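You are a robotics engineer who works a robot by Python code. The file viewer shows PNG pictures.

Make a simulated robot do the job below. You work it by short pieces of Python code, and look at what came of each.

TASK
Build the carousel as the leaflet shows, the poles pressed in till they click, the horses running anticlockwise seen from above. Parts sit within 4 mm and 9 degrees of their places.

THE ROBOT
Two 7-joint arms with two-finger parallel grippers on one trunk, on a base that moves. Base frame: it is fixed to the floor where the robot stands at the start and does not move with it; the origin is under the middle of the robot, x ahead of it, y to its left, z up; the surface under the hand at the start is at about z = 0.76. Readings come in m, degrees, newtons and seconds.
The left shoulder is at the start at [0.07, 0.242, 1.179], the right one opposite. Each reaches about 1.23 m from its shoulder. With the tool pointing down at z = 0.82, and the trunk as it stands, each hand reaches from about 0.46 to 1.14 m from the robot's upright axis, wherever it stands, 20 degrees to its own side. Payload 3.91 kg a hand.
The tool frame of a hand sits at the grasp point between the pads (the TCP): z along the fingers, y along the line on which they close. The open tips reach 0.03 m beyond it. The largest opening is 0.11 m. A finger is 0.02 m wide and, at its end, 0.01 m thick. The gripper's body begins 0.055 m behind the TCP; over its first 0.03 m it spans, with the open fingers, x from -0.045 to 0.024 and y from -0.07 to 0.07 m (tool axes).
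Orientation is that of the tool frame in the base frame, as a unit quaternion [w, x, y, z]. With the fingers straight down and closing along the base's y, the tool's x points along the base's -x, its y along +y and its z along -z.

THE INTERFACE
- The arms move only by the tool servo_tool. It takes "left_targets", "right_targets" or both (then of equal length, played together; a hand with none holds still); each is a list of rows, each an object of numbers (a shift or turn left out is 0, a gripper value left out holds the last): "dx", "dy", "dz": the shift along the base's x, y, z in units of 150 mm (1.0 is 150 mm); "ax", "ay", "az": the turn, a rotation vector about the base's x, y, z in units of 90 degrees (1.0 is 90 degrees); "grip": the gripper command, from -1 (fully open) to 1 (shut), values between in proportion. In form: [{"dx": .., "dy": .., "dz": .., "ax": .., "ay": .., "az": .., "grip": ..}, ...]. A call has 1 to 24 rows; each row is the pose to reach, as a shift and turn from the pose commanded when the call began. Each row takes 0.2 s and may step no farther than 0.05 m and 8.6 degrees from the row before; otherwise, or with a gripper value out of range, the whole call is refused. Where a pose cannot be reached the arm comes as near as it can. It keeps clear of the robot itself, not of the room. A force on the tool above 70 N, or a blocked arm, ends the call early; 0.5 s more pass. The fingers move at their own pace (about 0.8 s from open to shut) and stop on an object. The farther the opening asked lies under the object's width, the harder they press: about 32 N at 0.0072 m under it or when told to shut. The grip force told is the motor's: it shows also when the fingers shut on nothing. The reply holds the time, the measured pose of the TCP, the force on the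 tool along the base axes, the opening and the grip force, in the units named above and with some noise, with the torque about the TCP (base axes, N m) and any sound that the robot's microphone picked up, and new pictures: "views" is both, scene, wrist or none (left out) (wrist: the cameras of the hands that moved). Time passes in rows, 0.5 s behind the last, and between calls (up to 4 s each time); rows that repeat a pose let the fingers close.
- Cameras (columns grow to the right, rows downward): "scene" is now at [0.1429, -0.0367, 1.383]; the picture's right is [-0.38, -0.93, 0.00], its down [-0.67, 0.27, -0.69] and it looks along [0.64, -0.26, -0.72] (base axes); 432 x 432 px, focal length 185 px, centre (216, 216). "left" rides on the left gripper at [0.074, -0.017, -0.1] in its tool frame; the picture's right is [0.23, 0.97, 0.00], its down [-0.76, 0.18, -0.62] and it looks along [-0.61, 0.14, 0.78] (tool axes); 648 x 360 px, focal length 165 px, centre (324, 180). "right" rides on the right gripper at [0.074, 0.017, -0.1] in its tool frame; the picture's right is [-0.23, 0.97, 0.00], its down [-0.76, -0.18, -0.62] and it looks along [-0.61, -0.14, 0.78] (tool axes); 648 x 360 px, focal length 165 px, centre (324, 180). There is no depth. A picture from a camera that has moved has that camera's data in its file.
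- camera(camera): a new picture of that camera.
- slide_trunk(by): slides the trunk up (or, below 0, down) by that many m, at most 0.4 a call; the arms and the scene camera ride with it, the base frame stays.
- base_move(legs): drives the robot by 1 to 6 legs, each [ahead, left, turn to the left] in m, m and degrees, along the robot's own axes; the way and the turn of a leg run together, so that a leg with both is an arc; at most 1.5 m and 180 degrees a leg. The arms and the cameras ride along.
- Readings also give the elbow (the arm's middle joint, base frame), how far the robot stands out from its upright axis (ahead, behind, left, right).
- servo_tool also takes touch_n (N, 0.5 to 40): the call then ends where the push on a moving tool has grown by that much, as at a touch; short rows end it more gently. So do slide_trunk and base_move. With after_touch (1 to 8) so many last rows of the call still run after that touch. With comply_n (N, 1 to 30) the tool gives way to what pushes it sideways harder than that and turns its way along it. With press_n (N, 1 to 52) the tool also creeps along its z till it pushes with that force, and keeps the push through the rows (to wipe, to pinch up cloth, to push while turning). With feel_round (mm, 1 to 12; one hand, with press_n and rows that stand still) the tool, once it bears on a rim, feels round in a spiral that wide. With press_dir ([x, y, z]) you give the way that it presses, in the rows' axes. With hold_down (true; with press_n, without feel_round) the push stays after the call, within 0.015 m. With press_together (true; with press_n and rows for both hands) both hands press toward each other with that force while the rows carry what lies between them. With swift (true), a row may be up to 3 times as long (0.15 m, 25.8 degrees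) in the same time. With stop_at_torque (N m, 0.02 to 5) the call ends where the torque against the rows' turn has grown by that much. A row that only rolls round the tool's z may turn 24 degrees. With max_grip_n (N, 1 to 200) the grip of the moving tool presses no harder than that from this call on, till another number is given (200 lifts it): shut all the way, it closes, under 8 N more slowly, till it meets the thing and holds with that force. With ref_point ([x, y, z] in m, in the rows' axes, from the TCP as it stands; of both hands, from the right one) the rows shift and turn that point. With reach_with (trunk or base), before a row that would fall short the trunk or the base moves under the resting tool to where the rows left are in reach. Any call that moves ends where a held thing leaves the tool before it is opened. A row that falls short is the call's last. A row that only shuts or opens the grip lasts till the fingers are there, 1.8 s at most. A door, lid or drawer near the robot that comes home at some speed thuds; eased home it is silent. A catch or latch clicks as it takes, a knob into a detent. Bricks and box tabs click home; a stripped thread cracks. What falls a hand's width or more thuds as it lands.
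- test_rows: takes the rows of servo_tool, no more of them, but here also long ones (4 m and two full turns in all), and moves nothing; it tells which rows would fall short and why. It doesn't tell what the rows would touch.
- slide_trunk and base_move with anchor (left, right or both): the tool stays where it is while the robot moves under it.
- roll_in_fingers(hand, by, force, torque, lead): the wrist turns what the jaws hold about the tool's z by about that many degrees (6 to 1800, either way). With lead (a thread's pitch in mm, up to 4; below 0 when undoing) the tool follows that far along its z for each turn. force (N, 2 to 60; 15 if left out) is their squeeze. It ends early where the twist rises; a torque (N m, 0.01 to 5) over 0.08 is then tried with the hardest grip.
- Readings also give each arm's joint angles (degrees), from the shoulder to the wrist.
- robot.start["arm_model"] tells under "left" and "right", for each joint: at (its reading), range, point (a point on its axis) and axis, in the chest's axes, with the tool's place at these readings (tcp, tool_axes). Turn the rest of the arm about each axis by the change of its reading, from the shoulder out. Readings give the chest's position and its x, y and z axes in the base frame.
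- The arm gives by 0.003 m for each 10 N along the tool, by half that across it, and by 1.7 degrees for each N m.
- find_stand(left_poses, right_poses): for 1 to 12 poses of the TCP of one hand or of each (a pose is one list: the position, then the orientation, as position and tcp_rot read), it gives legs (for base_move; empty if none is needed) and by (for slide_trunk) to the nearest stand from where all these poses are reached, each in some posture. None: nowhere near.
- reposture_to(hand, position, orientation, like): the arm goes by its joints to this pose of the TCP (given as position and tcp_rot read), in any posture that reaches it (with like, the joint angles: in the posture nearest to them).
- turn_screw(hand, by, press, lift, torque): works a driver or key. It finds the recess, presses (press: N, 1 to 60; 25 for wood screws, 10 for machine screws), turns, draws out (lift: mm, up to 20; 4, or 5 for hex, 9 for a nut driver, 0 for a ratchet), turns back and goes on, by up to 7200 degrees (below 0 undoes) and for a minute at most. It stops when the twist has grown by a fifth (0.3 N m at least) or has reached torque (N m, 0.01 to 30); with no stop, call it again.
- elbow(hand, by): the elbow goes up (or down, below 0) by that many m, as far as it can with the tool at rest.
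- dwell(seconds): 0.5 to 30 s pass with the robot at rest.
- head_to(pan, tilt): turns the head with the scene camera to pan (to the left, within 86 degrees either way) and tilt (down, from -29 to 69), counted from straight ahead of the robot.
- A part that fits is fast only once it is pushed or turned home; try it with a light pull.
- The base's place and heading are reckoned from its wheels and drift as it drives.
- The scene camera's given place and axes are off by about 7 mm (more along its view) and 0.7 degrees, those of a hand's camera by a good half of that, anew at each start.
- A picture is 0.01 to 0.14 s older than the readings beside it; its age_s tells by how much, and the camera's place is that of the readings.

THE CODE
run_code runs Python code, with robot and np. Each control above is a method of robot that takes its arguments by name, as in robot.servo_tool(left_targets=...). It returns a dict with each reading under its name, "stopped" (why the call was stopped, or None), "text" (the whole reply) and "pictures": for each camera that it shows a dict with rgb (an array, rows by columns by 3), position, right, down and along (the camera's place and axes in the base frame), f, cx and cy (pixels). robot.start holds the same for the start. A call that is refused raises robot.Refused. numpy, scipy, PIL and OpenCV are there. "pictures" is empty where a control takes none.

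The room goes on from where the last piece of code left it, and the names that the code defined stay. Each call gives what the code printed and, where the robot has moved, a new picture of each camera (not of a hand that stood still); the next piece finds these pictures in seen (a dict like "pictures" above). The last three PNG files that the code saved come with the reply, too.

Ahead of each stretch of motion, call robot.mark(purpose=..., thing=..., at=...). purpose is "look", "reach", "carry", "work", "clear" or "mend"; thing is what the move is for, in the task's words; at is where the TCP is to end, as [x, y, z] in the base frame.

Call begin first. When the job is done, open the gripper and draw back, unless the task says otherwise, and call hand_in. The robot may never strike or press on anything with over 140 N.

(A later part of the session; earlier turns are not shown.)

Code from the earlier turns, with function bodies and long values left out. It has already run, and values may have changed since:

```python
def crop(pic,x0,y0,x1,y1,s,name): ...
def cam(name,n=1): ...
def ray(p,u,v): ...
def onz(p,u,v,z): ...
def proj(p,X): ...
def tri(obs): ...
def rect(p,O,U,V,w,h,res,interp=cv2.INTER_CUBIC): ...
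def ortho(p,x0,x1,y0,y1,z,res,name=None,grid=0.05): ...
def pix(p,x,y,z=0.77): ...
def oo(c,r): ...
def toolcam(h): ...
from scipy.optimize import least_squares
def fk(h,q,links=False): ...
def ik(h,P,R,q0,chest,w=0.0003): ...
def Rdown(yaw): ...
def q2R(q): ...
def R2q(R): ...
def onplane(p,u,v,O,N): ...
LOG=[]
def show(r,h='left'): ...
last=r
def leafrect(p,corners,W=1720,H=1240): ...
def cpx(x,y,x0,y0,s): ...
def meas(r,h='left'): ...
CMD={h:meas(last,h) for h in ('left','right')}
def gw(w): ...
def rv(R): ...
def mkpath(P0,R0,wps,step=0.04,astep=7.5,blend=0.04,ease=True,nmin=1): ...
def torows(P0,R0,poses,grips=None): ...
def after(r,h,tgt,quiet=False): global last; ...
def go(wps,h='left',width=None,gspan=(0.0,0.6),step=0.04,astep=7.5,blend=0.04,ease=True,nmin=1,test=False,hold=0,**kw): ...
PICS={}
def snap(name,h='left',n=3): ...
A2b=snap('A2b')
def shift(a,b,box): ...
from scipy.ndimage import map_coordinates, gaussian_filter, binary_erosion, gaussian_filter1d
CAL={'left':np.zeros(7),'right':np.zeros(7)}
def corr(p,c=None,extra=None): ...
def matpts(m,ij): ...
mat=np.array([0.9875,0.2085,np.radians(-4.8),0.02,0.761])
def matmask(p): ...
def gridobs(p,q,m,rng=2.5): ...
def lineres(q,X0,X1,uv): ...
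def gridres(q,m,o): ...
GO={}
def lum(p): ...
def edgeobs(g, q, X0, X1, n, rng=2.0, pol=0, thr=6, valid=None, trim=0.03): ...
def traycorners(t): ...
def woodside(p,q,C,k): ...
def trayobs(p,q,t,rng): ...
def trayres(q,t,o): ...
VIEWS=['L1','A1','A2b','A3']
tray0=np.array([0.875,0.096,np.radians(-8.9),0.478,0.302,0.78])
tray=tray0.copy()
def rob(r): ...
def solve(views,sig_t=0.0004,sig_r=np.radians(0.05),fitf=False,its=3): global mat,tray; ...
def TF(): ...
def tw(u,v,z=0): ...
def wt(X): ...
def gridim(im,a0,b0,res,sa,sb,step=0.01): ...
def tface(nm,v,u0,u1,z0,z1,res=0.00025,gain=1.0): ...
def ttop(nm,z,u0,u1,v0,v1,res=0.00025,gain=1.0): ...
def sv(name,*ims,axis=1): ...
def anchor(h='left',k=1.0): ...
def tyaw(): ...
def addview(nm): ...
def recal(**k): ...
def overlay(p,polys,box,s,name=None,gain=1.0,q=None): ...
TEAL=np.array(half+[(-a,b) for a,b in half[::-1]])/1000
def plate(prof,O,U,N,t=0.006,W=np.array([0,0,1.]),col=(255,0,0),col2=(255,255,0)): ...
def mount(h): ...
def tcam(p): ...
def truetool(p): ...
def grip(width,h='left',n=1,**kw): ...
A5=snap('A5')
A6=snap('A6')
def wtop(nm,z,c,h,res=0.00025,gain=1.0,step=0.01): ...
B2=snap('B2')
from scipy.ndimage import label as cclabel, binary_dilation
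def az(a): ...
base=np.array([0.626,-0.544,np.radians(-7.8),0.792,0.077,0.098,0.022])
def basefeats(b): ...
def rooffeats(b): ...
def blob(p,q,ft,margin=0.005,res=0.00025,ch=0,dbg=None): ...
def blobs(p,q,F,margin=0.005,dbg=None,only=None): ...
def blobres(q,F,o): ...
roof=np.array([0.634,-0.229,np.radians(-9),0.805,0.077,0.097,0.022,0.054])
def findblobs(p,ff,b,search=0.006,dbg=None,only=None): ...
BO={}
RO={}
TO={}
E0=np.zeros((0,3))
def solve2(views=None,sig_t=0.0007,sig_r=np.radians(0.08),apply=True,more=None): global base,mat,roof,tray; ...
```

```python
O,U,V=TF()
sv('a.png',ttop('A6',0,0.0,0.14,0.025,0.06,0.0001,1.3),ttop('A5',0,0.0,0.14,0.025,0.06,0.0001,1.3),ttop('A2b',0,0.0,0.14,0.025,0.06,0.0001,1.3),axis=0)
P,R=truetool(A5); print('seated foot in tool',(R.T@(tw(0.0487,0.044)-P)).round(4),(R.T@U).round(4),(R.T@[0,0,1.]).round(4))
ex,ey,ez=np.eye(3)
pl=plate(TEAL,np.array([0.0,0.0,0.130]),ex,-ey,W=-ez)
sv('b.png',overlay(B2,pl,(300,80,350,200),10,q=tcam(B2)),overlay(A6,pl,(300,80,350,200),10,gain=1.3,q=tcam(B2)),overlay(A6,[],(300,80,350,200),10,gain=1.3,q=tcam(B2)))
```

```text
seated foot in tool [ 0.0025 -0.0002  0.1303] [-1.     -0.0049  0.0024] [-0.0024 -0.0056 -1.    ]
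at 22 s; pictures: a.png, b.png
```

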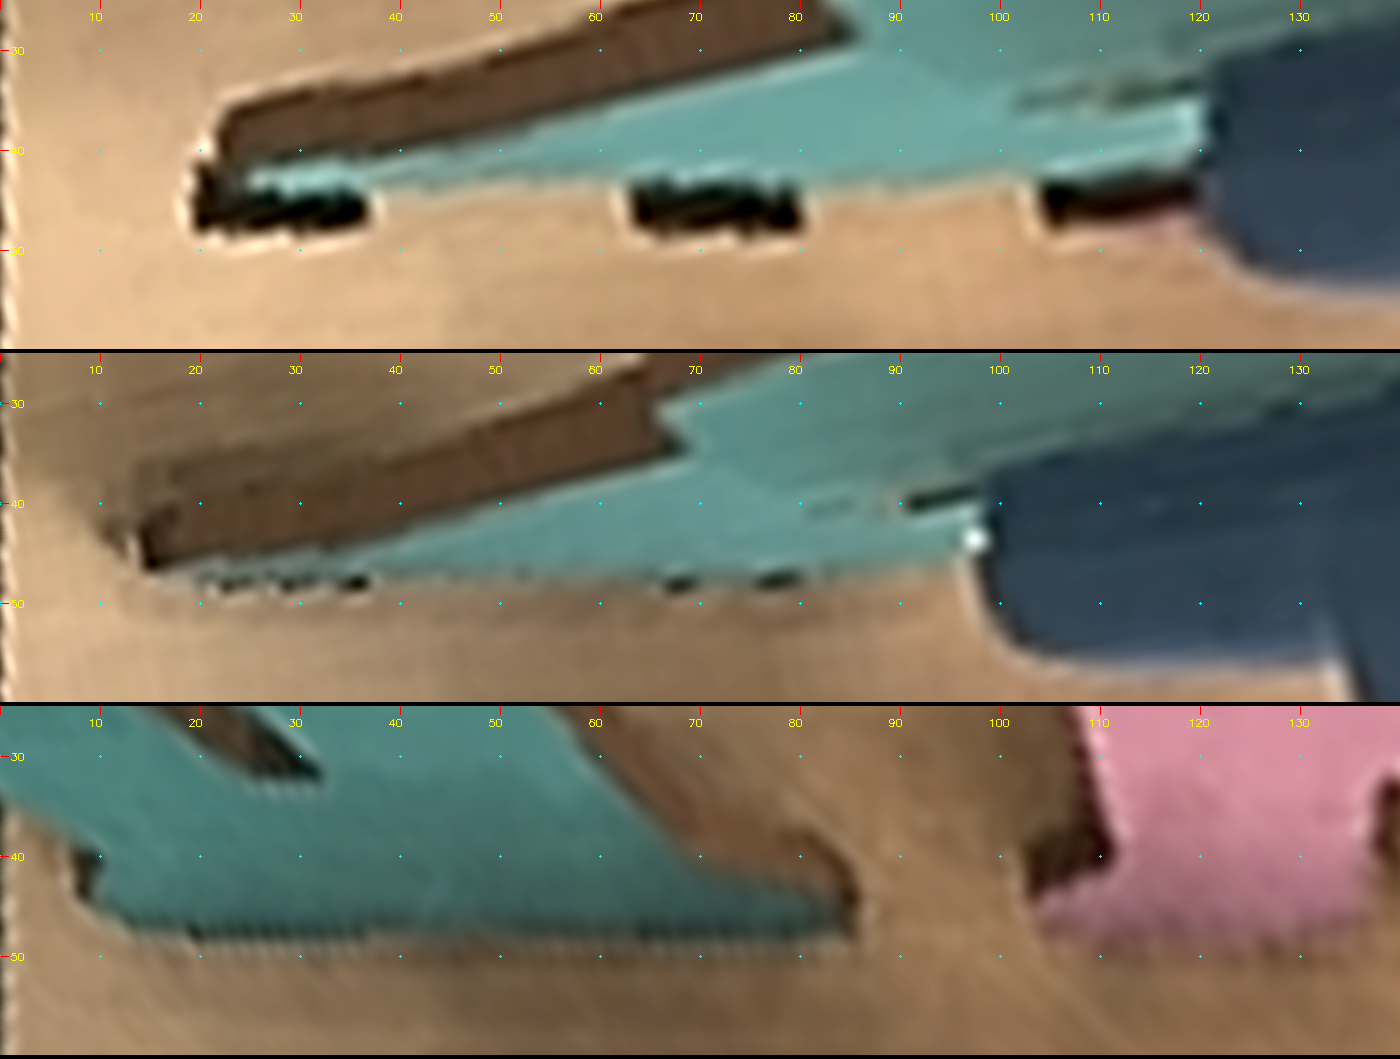

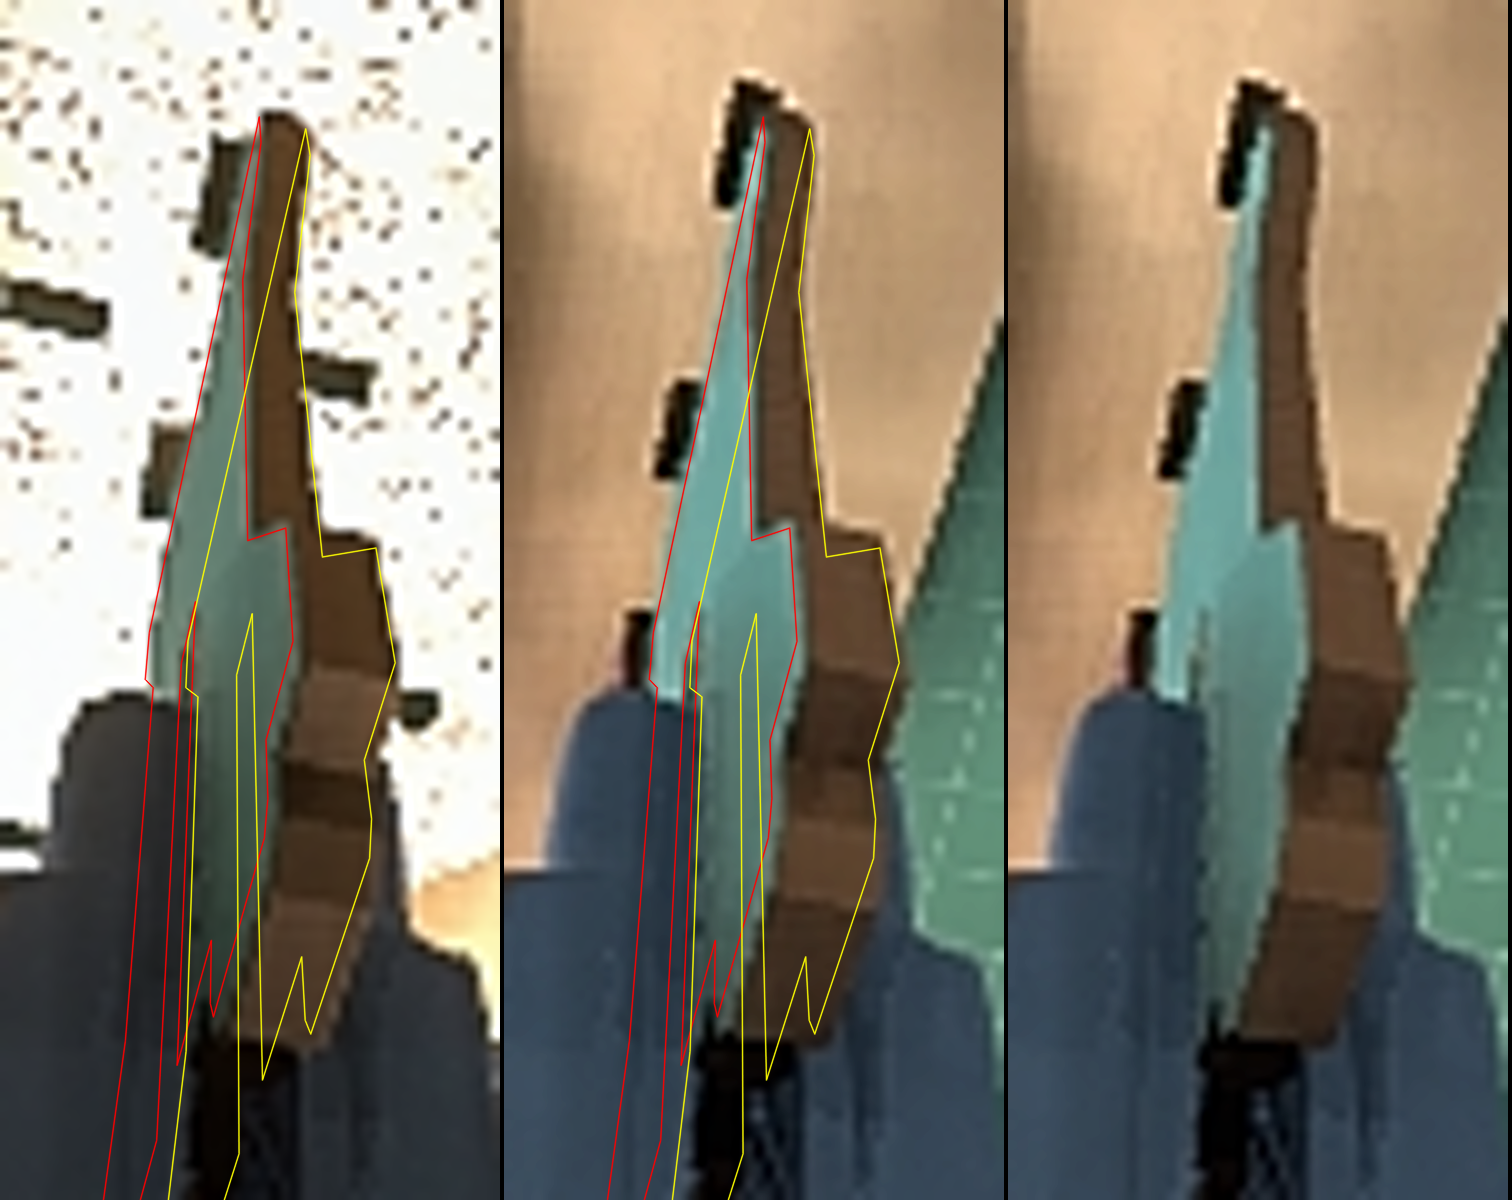

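```python
def locate(p,ff,b,search=0.004,only=None,sig=(0.003,0.0008,0.08,0.6),quiet=False):
    p['extra']=np.zeros(6); o=findblobs(p,ff,b,search,only=only); F=ff(b)
    sg=np.r_[np.radians([sig[2],sig[2],sig[3]]),sig[0],sig[0],sig[1]]
    s=least_squares(lambda x:np.r_[rob(blobres(corr(p,None,x),F,o)/0.15),x/sg],np.zeros(6),x_scale=0.001)
    p['extra']=s.x; r=blobres(corr(p),F,o)
    if not quiet: print('locate',o[:,0].astype(int),'rms',np.sqrt((r**2).mean()).round(2) if len(r) else None,'rot',np.degrees(s.x[:3]).round(2),'t',(s.x[3:]*1000).round(1))
    return o
def relerr(p,X,yaw,ft):
    # how far the tool has to go so that the point ft (tool axes) is at X, the tool upright at yaw
    P,R=truetool(p); Rt=Rdown(yaw) if np.isscalar(yaw) else yaw; Pt=np.array(X)-Rt@np.array(ft)
    print('  point off',((P+R@np.array(ft)-X)*1000).round(1),'turn needed',np.degrees(rv(Rt@R.T)).round(2))
    return Pt-P,Rt@R.T
def rel(dP,dR=None,h='left',**kw):
    P,R=CMD[h]; return go([(P+np.array(dP),R if dR is None else dR@R)],h=h,**kw)
def BC(): return np.array([base[0],base[1],base[3]])
ft=np.array([0.001,0.0004,0.1303]); yaw=90+np.degrees(base[2])
dP,dR=relerr(B2,BC()+[0,0,0.018],yaw,ft)
rel(dP,dR,step=0.012,hold=1); B3=snap('B3'); locate(B3,basefeats,base)
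dP,dR=relerr(B3,BC()+[0,0,0.018],yaw,ft)
sv('b.png',overlay(B3,[],(270,60,380,170),10))
```

```text
point off [ 4.9  6.3 24.9] turn needed [ 0.14  0.06 -0.38]
t23.4 left P[ 0.6229 -0.5475  0.9355] err[-0.4  0.1  2.4] ang[-0.14 -0.06 -0.27] F[-0.5, -0.8, -0.5] M[-0.01, -0.02, 0.0] w0.0055 g31.6 q[ 76  25 -80 112  79 -98 -13] elb[ 0.53 -0.05  1.07]   left joints allow a turn about the tool's z of: [160.0, -190.0]
locate [0 1 3 4 6 7 8 9] rms 0.07 rot [-0.    0.   -0.02] t [-0.2  0.5  0.6]
  point off [-0.5 -1.1 -1.2] turn needed [ 0.18 -0.04  0.15]
at 23 s; pictures: scene, left, b.png
```

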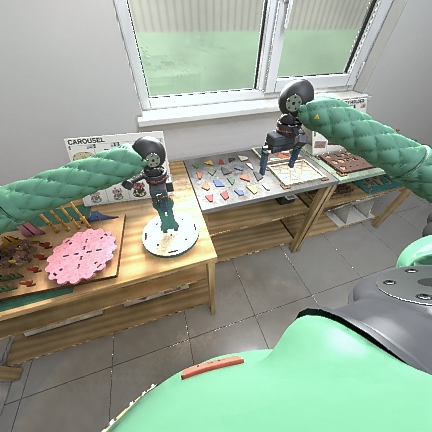

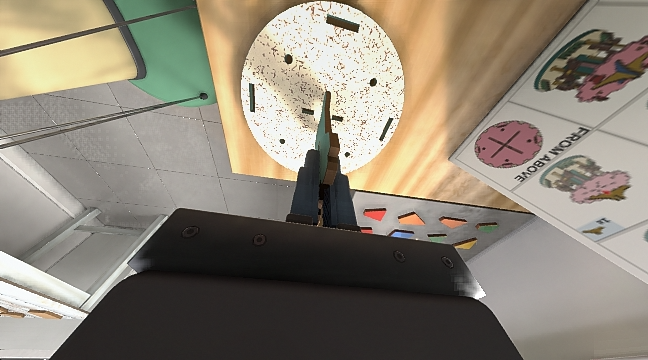

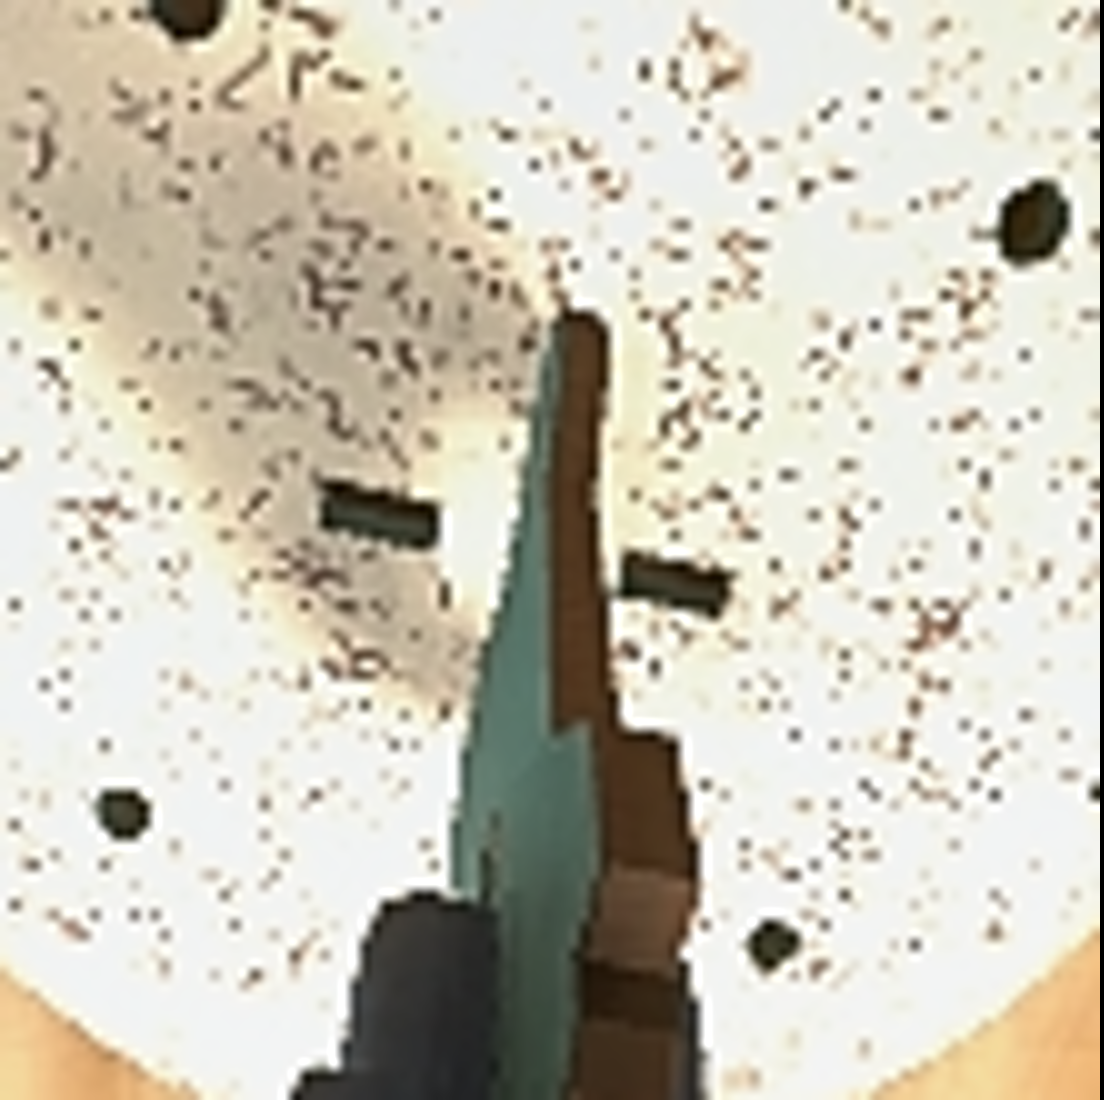

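```python
def sink(dP,dR,depth,touch=5,first=0.002,step=0.003,h='left',**kw):
    P,R=CMD[h]; Rn=R if dR is None else dR@R; P1=P+[dP[0],dP[1],0]
    n=max(1,int(np.ceil((depth-first)/step)))
    zs=np.r_[first,first+(depth-first)*np.arange(1,n+1)/n]
    poses=[(P1-[0,0,z],Rn) for z in zs]
    r=robot.servo_tool(**{h+'_targets':torows(P,R,poses)},touch_n=touch,**kw)
    return after(r,h,poses[-1])
sink(dP,dR,0.0168+0.003,touch=5); B4=snap('B4'); locate(B4,basefeats,base)
_=relerr(B4,BC(),yaw,ft)
sv('b.png',overlay(B4,[],(270,60,380,170),10))
```

```text
t24.9 left P[ 0.6232 -0.5459  0.9272] err[0. 0. 0.] ang[0. 0. 0.] F[-0.2, -0.6, -0.5] M[-0.15, -0.01, 0.05] w0.0055 g31.9 q[ 76  25 -80 112  79 -98 -13] elb[ 0.53 -0.05  1.06] | STOP: stopped in row 5 (left hand): the force on the tool changed by as much as was asked; the commanded pose now lies on the row's line, as far along as the tool got left joints allow a turn about the tool's z of: [160.0, -190.0] stopped in row 5 (left hand): the force on the tool changed by as much as was asked; the commanded pose now lies on the row's line, as far along as the tool got
locate [0 1 3 6 7 8 9] rms 0.09 rot [-0.01  0.01  0.02] t [0.7 1.1 0.2]
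  point off [0.6 0.1 9.8] turn needed [-0.13  0.07 -0.35]
at 25 s; pictures: scene, left, b.png
```

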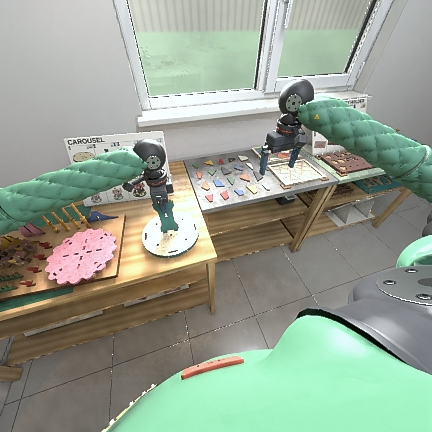

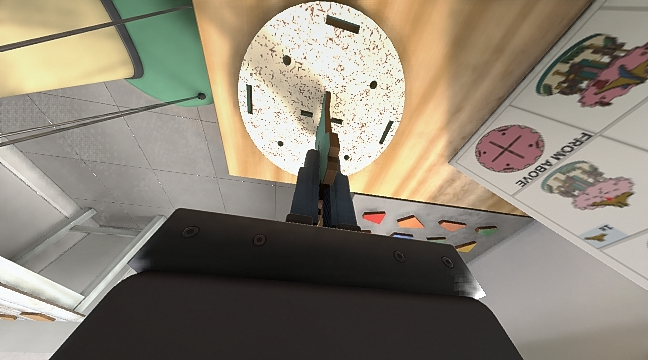

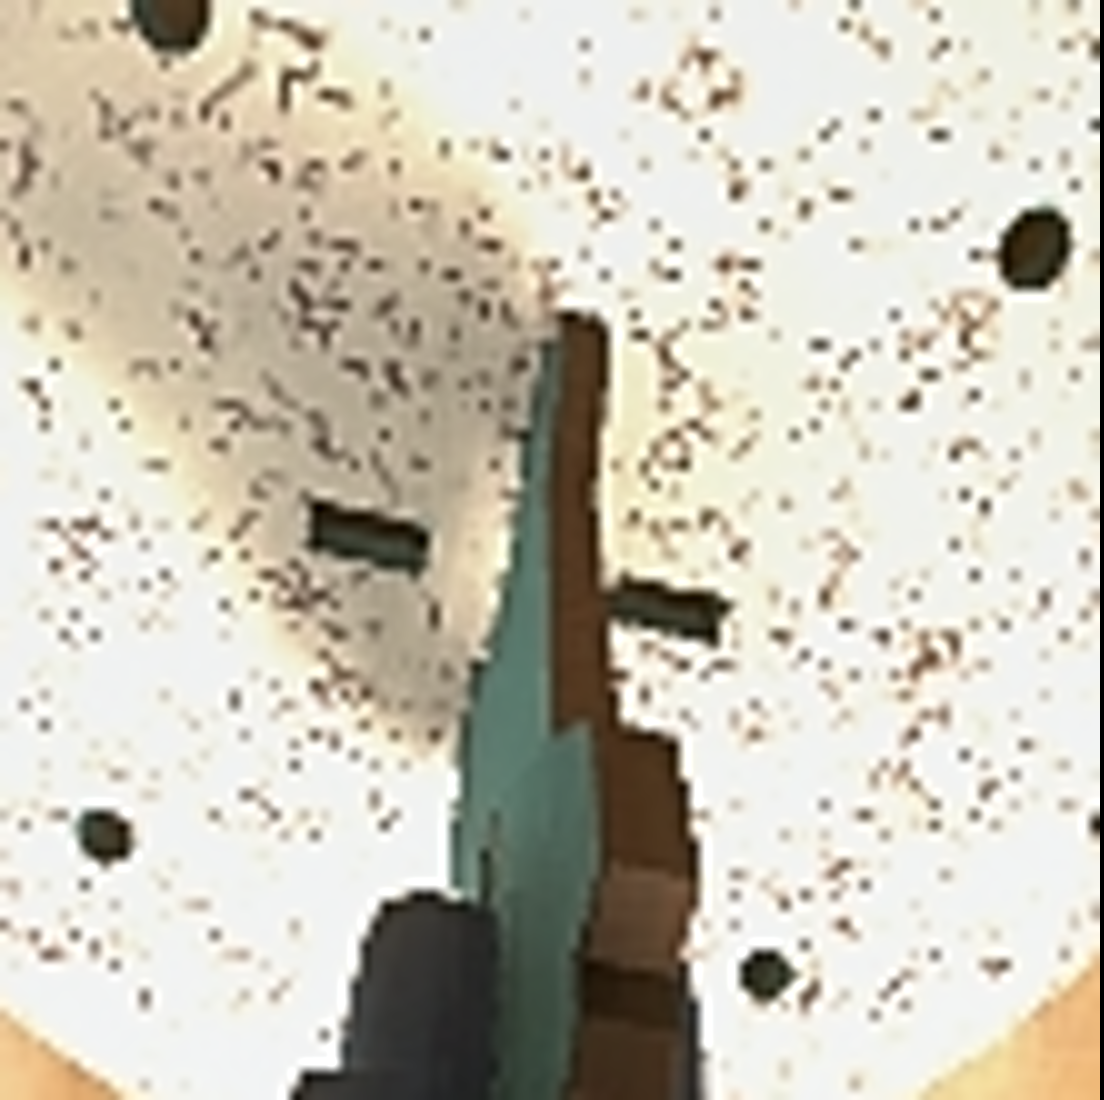

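```python
def feel(press=8,rad=2,h='left',n=2,**kw):
    r=robot.servo_tool(**{h+'_targets':[dict(dx=0)]*n},press_n=press,feel_round=rad,**kw)
    return after(r,h,None)
robot.mark(purpose='work',thing='teal centre panel',at=[0.623,-0.546,0.917])
r=feel(8,2); B5=snap('B5'); locate(B5,basefeats,base)
_=relerr(B5,BC(),yaw,ft)
sv('b.png',overlay(B5,[],(270,60,380,170),10))
```

```text
t42.5 left P[ 0.6225 -0.5475  0.915 ] err[0. 0. 0.] ang[0. 0. 0.] F[2.3, 2.5, 7.8] M[0.13, -0.23, 0.15] w0.0055 g31.3 q[ 74  25 -80 112  77 -98 -14] elb[ 0.53 -0.05  1.05]   left joints allow a turn about the tool's z of: [160.0, -190.0] the left tool went since the first touch: [-0.0008, -0.0003, -0.0003]
locate [0 1 3 4 6 7 8 9] rms 0.12 rot [0.01 0.02 0.11] t [ 0.5  0.5 -0.5]
  point off [ 0.7  0.3 -0.6] turn needed [-0.5   0.47  0.38]
at 43 s; pictures: scene, left, b.png
```

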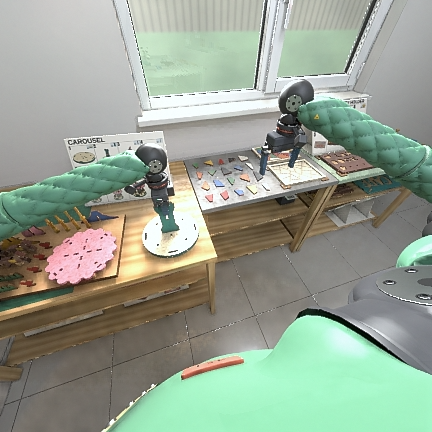

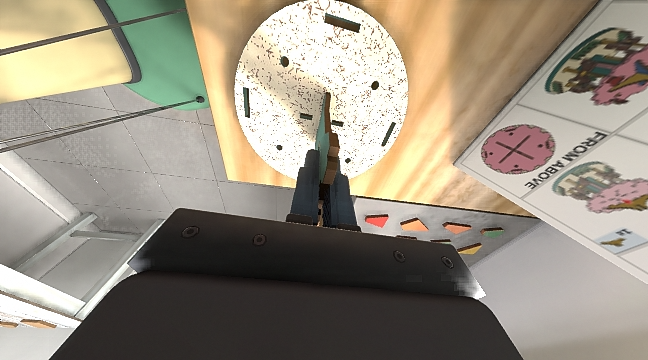

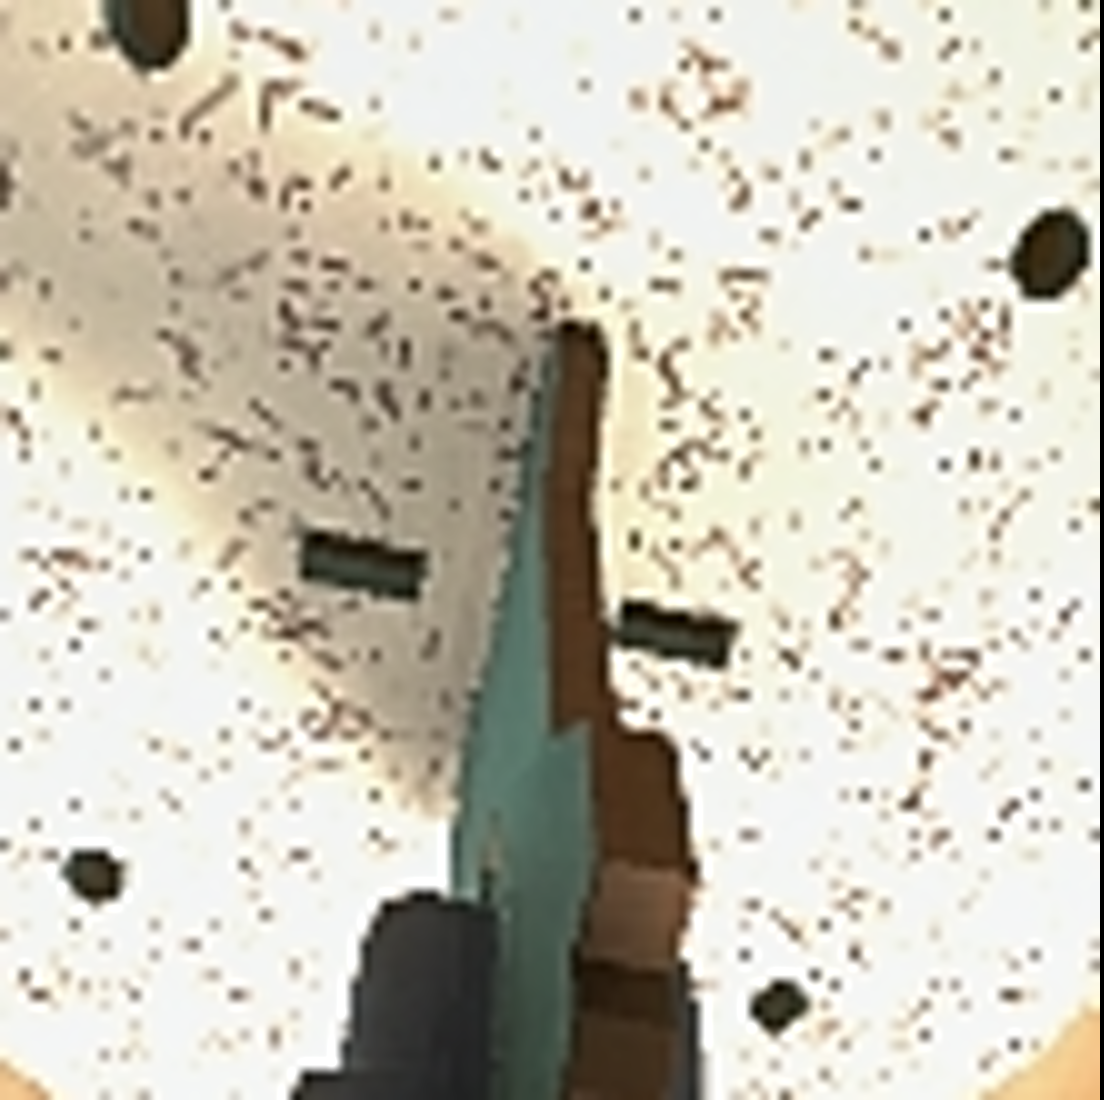

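```python
def after(r,h,tgt,quiet=False):
    global last
    last=r; P,R=meas(r,h)
    if r['stopped'] or tgt is None: CMD[h]=(P,R)
    else: CMD[h]=tgt
    e=(P-CMD[h][0])*1000; ea=np.degrees(rv(R@CMD[h][1].T))
    LOG.append((r['clock'],h,P,R,CMD[h],r['stopped']))
    extra=[l for l in r['text'].split('\n') if l.strip() and not any(l.startswith(k) for k in ('clock','left_','right_','trunk travel','robot x','stands out','chest','head pan','left joints allow','right joints allow','stopped in'))]
    if not quiet: print('t%.1f %s P%s err%s ang%s F%s M%s w%.4f g%.1f q%s'%(r['clock'],h[0],P.round(4),e.round(1),ea.round(2),r[h+'_contact_force'],r[h+'_moment'],r[h+'_width'],r[h+'_grasp_force'],np.round(r[h+'_joint angles']).astype(int)),'| STOP: '+r['stopped'][:130] if r['stopped'] else '',' '.join(extra))
    return r
robot.mark(purpose='clear',thing='teal centre panel',at=[0.63,-0.53,1.01])
grip(0.026)
P=CMD['left'][0]
go([(P+[0,0,0.07],Rdown(yaw)),(P+[0.025,0.03,0.10],None)],step=0.035,blend=0.02); B6=snap('B6'); locate(B6,basefeats,base)
Ub=az(base[2]-np.pi/2); Vb=-az(base[2])
pl=plate(TEAL*[1,1.01],BC(),Ub,Vb)
sv('a.png',overlay(B6,pl,(250,50,380,190),8))
```

```text
t43.6 l P[ 0.6225 -0.548   0.9145] err[ 0.  -0.5 -0.5] ang[ 0.07 -0.09 -0.  ] F[0.1, -0.2, -0.5] M[0.0, 0.01, -0.01] w0.0255 g0.2 q[ 74  25 -80 112  77 -98 -14]  
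t45.1 l P[ 0.6456 -0.515   1.0141] err[-1.9  2.5 -0.9] ang[-0.24  0.1   0.27] F[-0.4, 0.2, 0.1] M[-0.02, -0.02, -0.03] w0.0255 g0.1 q[  83   28  -78  111   87 -100  -15]  
locate [0 1 2 3 4 6 7 8 9] rms 0.07 rot [ 0.    0.01 -0.16] t [-0.8  0.7 -0.3]
at 45 s; pictures: scene, left, a.png
```

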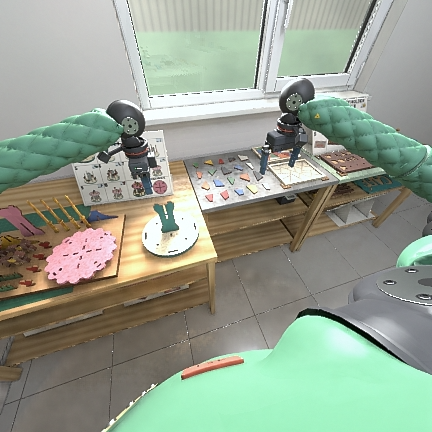

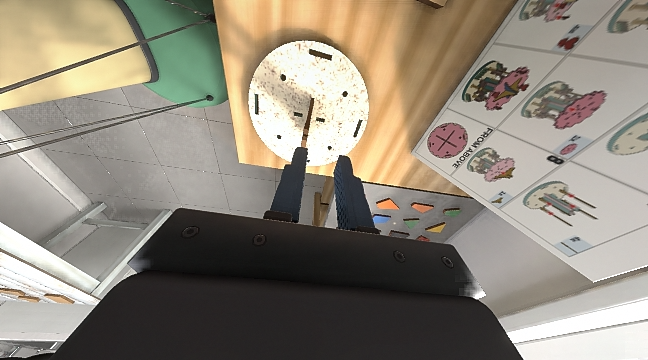

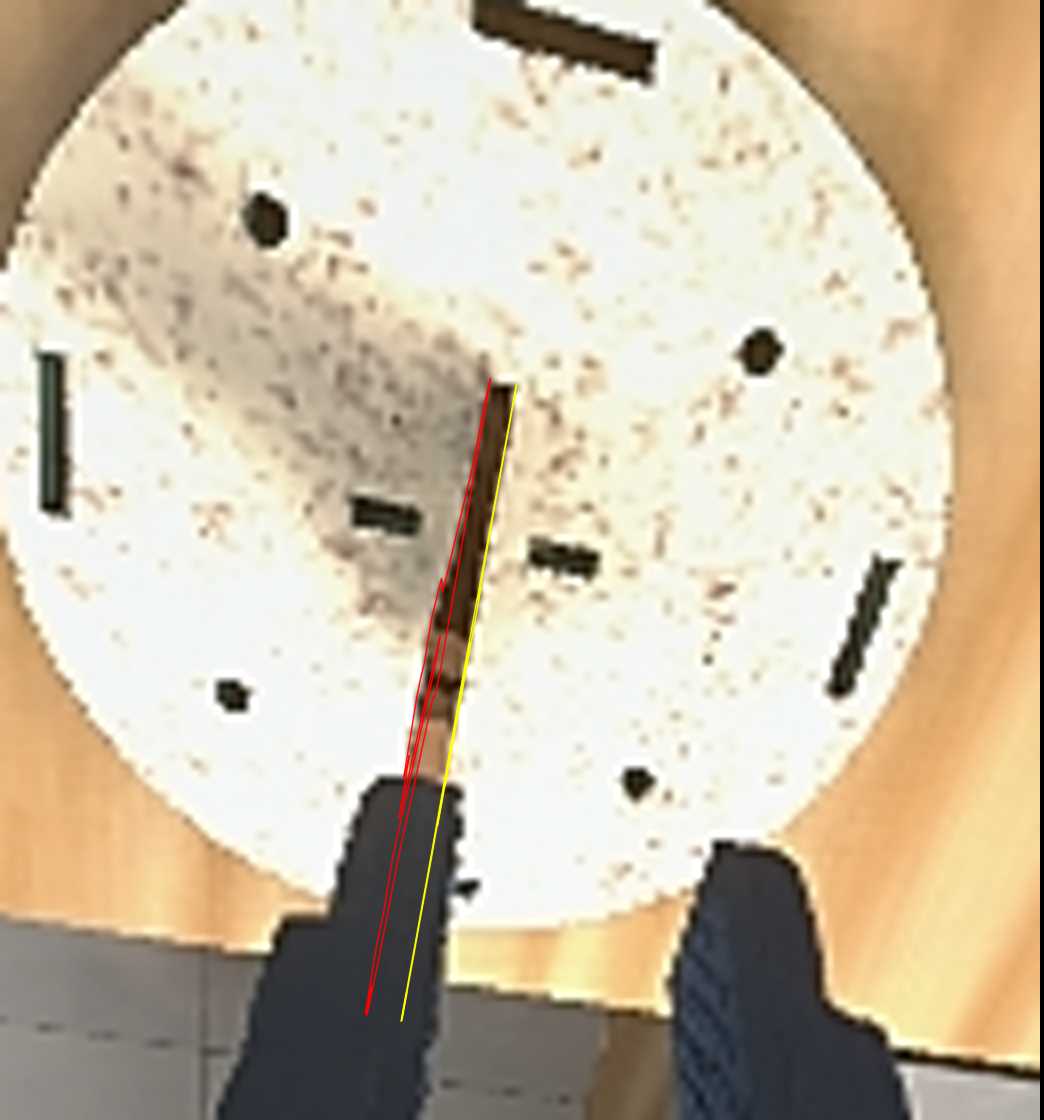

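```python
anchor(k=0.5)
G=tw(0.1398+0.019,0.0444,0.130)
robot.mark(purpose='reach',thing='pink centre panel',at=G.tolist())
go([(G+[-0.02,-0.03,0.105],Rdown(tyaw())),(G+[0,0,0.07],None)],step=0.045,blend=0.05); C1=snap('C1')
def locate_tray(p,sig=(0.0015,0.001,0.1,0.2),withroof=True):
    sg=np.r_[np.radians([sig[2],sig[2],sig[3]]),sig[0],sig[0],sig[1]]; x=np.zeros(6); p['extra']=x
    ro=findblobs(p,rooffeats,roof,0.003) if withroof else E0; F=rooffeats(roof)
    for rng in (3,2,1.3):
        q=corr(p,None,x); o=gridobs(p,q,mat,rng); t=trayobs(p,q,tray,rng)
        def f(x):
            q=corr(p,None,x); return np.r_[rob(np.r_[gridres(q,mat,o)/0.25 if len(o) else [],trayres(q,tray,t)/0.25,blobres(q,F,ro)/0.15]),x/sg]
        x=least_squares(f,x,x_scale=0.001).x
    p['extra']=x; print('locate_tray',len(o),len(t),len(ro),'rms',np.sqrt((f(x)**2).mean()).round(2),'rot',np.degrees(x[:3]).round(2),'t',(x[3:]*1000).round(1))
    return o,t,ro
locate_tray(C1)
halfp=[(0,72),(3.6,72),(3.6,0),(36,0),(36,15),(26,36),(26,108),(36,129),(36,145),(29.5,145),(29.5,151.5),(28.5,154),(15.5,154),(14.5,151.5),(14.5,145),(0,145)]
PINK=np.array(halfp+[(-a,b) for a,b in halfp[::-1]])/1000*[1,1.01]
O,U,V=TF(); pl=plate(PINK,tw(0.1398,0.0444),U,V)
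sv('a.png',overlay(C1,pl,(290,55,360,200),8,gain=1.3),overlay(A2b,pl,(320,55,390,130),10,gain=1.3))
_=relerr(C1,tw(0.1398,0.0444),tyaw(),[0.019,0,0.13])
```

```text
t48.3 l P[ 0.8124 -0.0531  0.982 ] err[ 0.6 -0.9 -2.5] ang[0.34 0.14 0.5 ] F[-0.1, 0.2, 0.4] M[0.01, -0.03, 0.0] w0.0255 g0.2 q[ 80  57 -76  90  84 -96 -66]  
locate_tray 119 22 15 rms 0.5 rot [-0.07 -0.02  0.03] t [0.4 1.2 0.8]
  point off [-0.7  1.1 68.1] turn needed [-0.2  -0.11 -0.6 ]
at 48 s; pictures: scene, left, a.png
```

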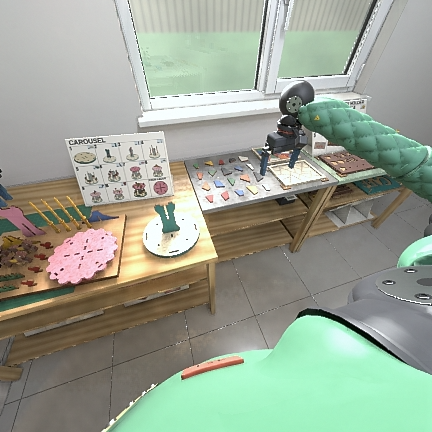

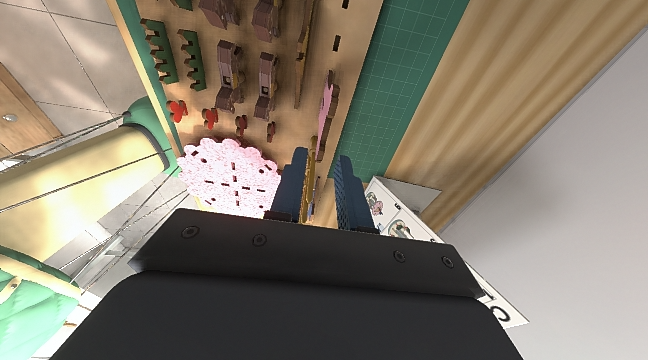

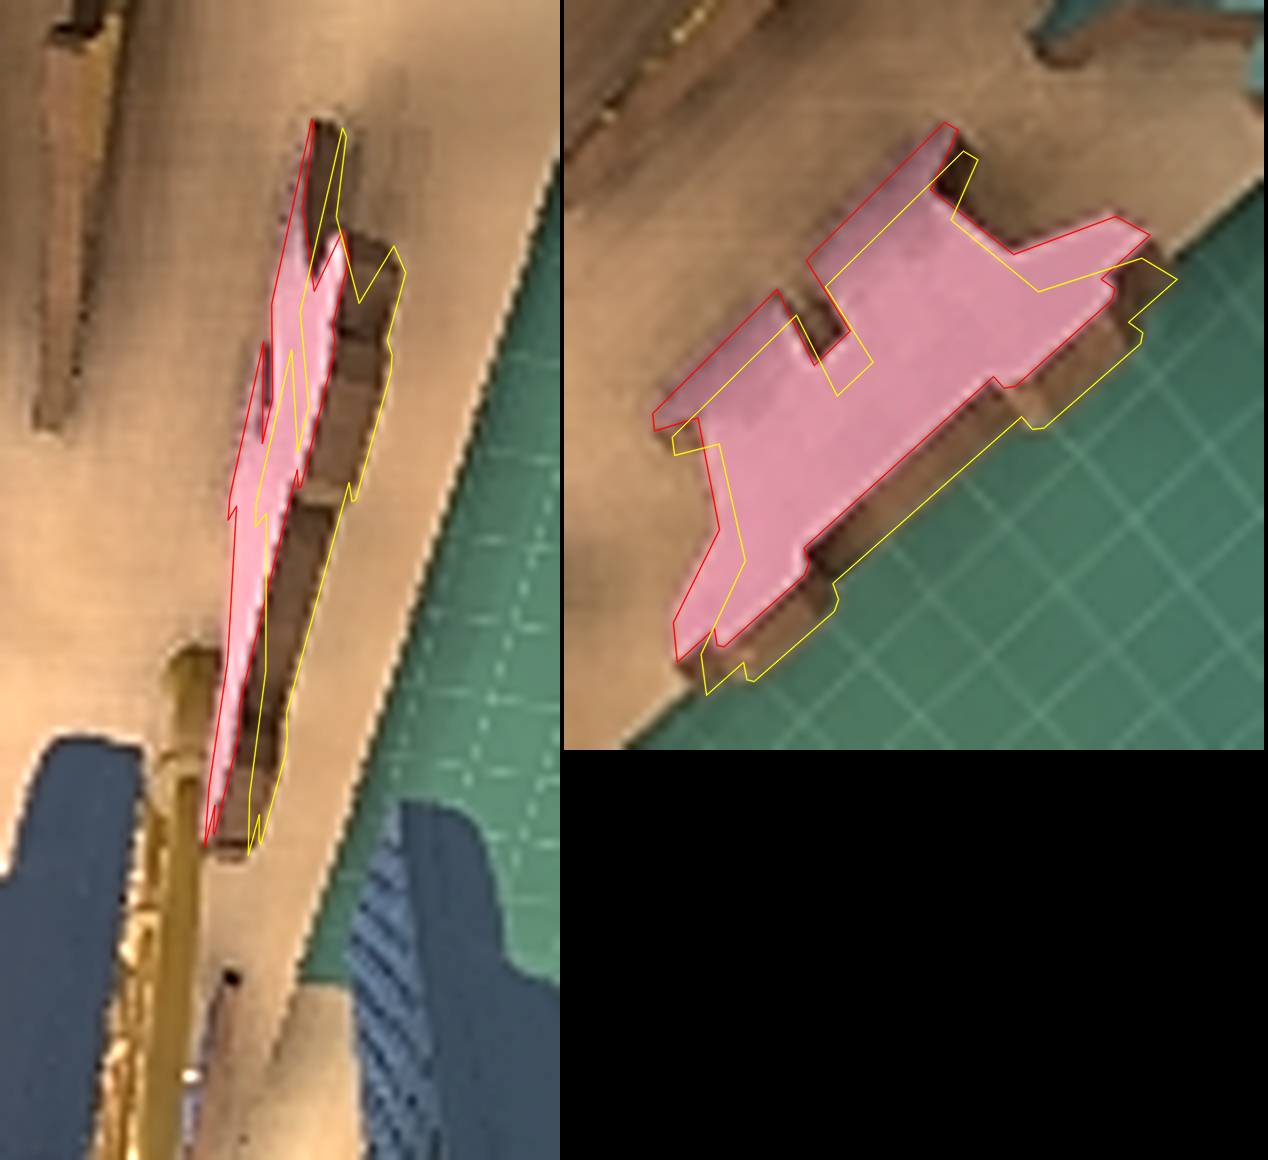

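```python
dP,dR=relerr(C1,tw(0.1398,0.0444),tyaw(),[0.019,0,0.13])
rel(dP,dR,step=0.025,width=0.02)
robot.mark(purpose='carry',thing='pink centre panel',at=[0.643,-0.547,0.916])
grip(0); C2=snap('C2'); locate_tray(C2)
P,R=truetool(C2); ftp=R.T@(tw(0.1398,0.0444)-P); print('seated foot in tool',ftp.round(4),(R.T@U).round(4),(R.T@[0,0,1.]).round(4))
rel([0,0,0.05],step=0.025); C3=snap('C3'); locate_tray(C3)
pl=plate(PINK,np.array([ftp[0],0.0004,ftp[2]]),ex,-ey,W=-ez)
sv('b.png',overlay(C2,pl,(300,55,370,200),8,gain=1.3,q=tcam(B2)),overlay(C3,pl,(300,55,370,200),8,gain=1.3,q=tcam(B2)),overlay(C3,[],(300,55,370,200),8,gain=1.3,q=tcam(B2)))
sv('a.png',ttop('C3',0,0.0,0.19,0.025,0.06,0.000125,1.3),ttop('C2',0,0.0,0.19,0.025,0.06,0.000125,1.3),axis=0)
```

```text
point off [-0.7  1.1 68.1] turn needed [-0.2  -0.11 -0.6 ]
t49.7 l P[ 0.8123 -0.0537  0.9145] err[ 0.3 -0.8 -2. ] ang[0.46 0.33 0.69] F[1.0, -0.1, -0.9] M[-0.02, -0.02, -0.01] w0.0205 g0.2 q[ 76  56 -77  90  82 -91 -67]  
t50.5 l P[ 0.8109 -0.0527  0.9146] err[-1.1  0.2 -1.9] ang[0.14 0.36 0.6 ] F[-0.4, -0.5, 0.6] M[0.03, 0.02, 0.02] w0.0054 g32.1 q[ 75  56 -76  90  82 -91 -67]  
locate_tray 120 9 10 rms 0.6 rot [-0.06  0.   -0.08] t [-0.   0.7  0.7]
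seated foot in tool [0.0203 0.0003 0.1306] [-1.0e+00 -4.0e-04  2.2e-03] [-0.0022 -0.0034 -1.    ]
t51.6 l P[ 0.8126 -0.0533  0.9645] err[ 0.6 -0.4 -2. ] ang[0.14 0.36 0.6 ] F[-0.1, 0.6, -0.8] M[0.0, 0.02, 0.01] w0.0054 g32.0 q[ 79  56 -76  90  84 -94 -67]  
locate_tray 123 11 16 rms 0.59 rot [ 0.06 -0.03  0.04] t [-0.2  0.1 -0.2]
at 52 s; pictures: scene, left, b.png, a.png
```

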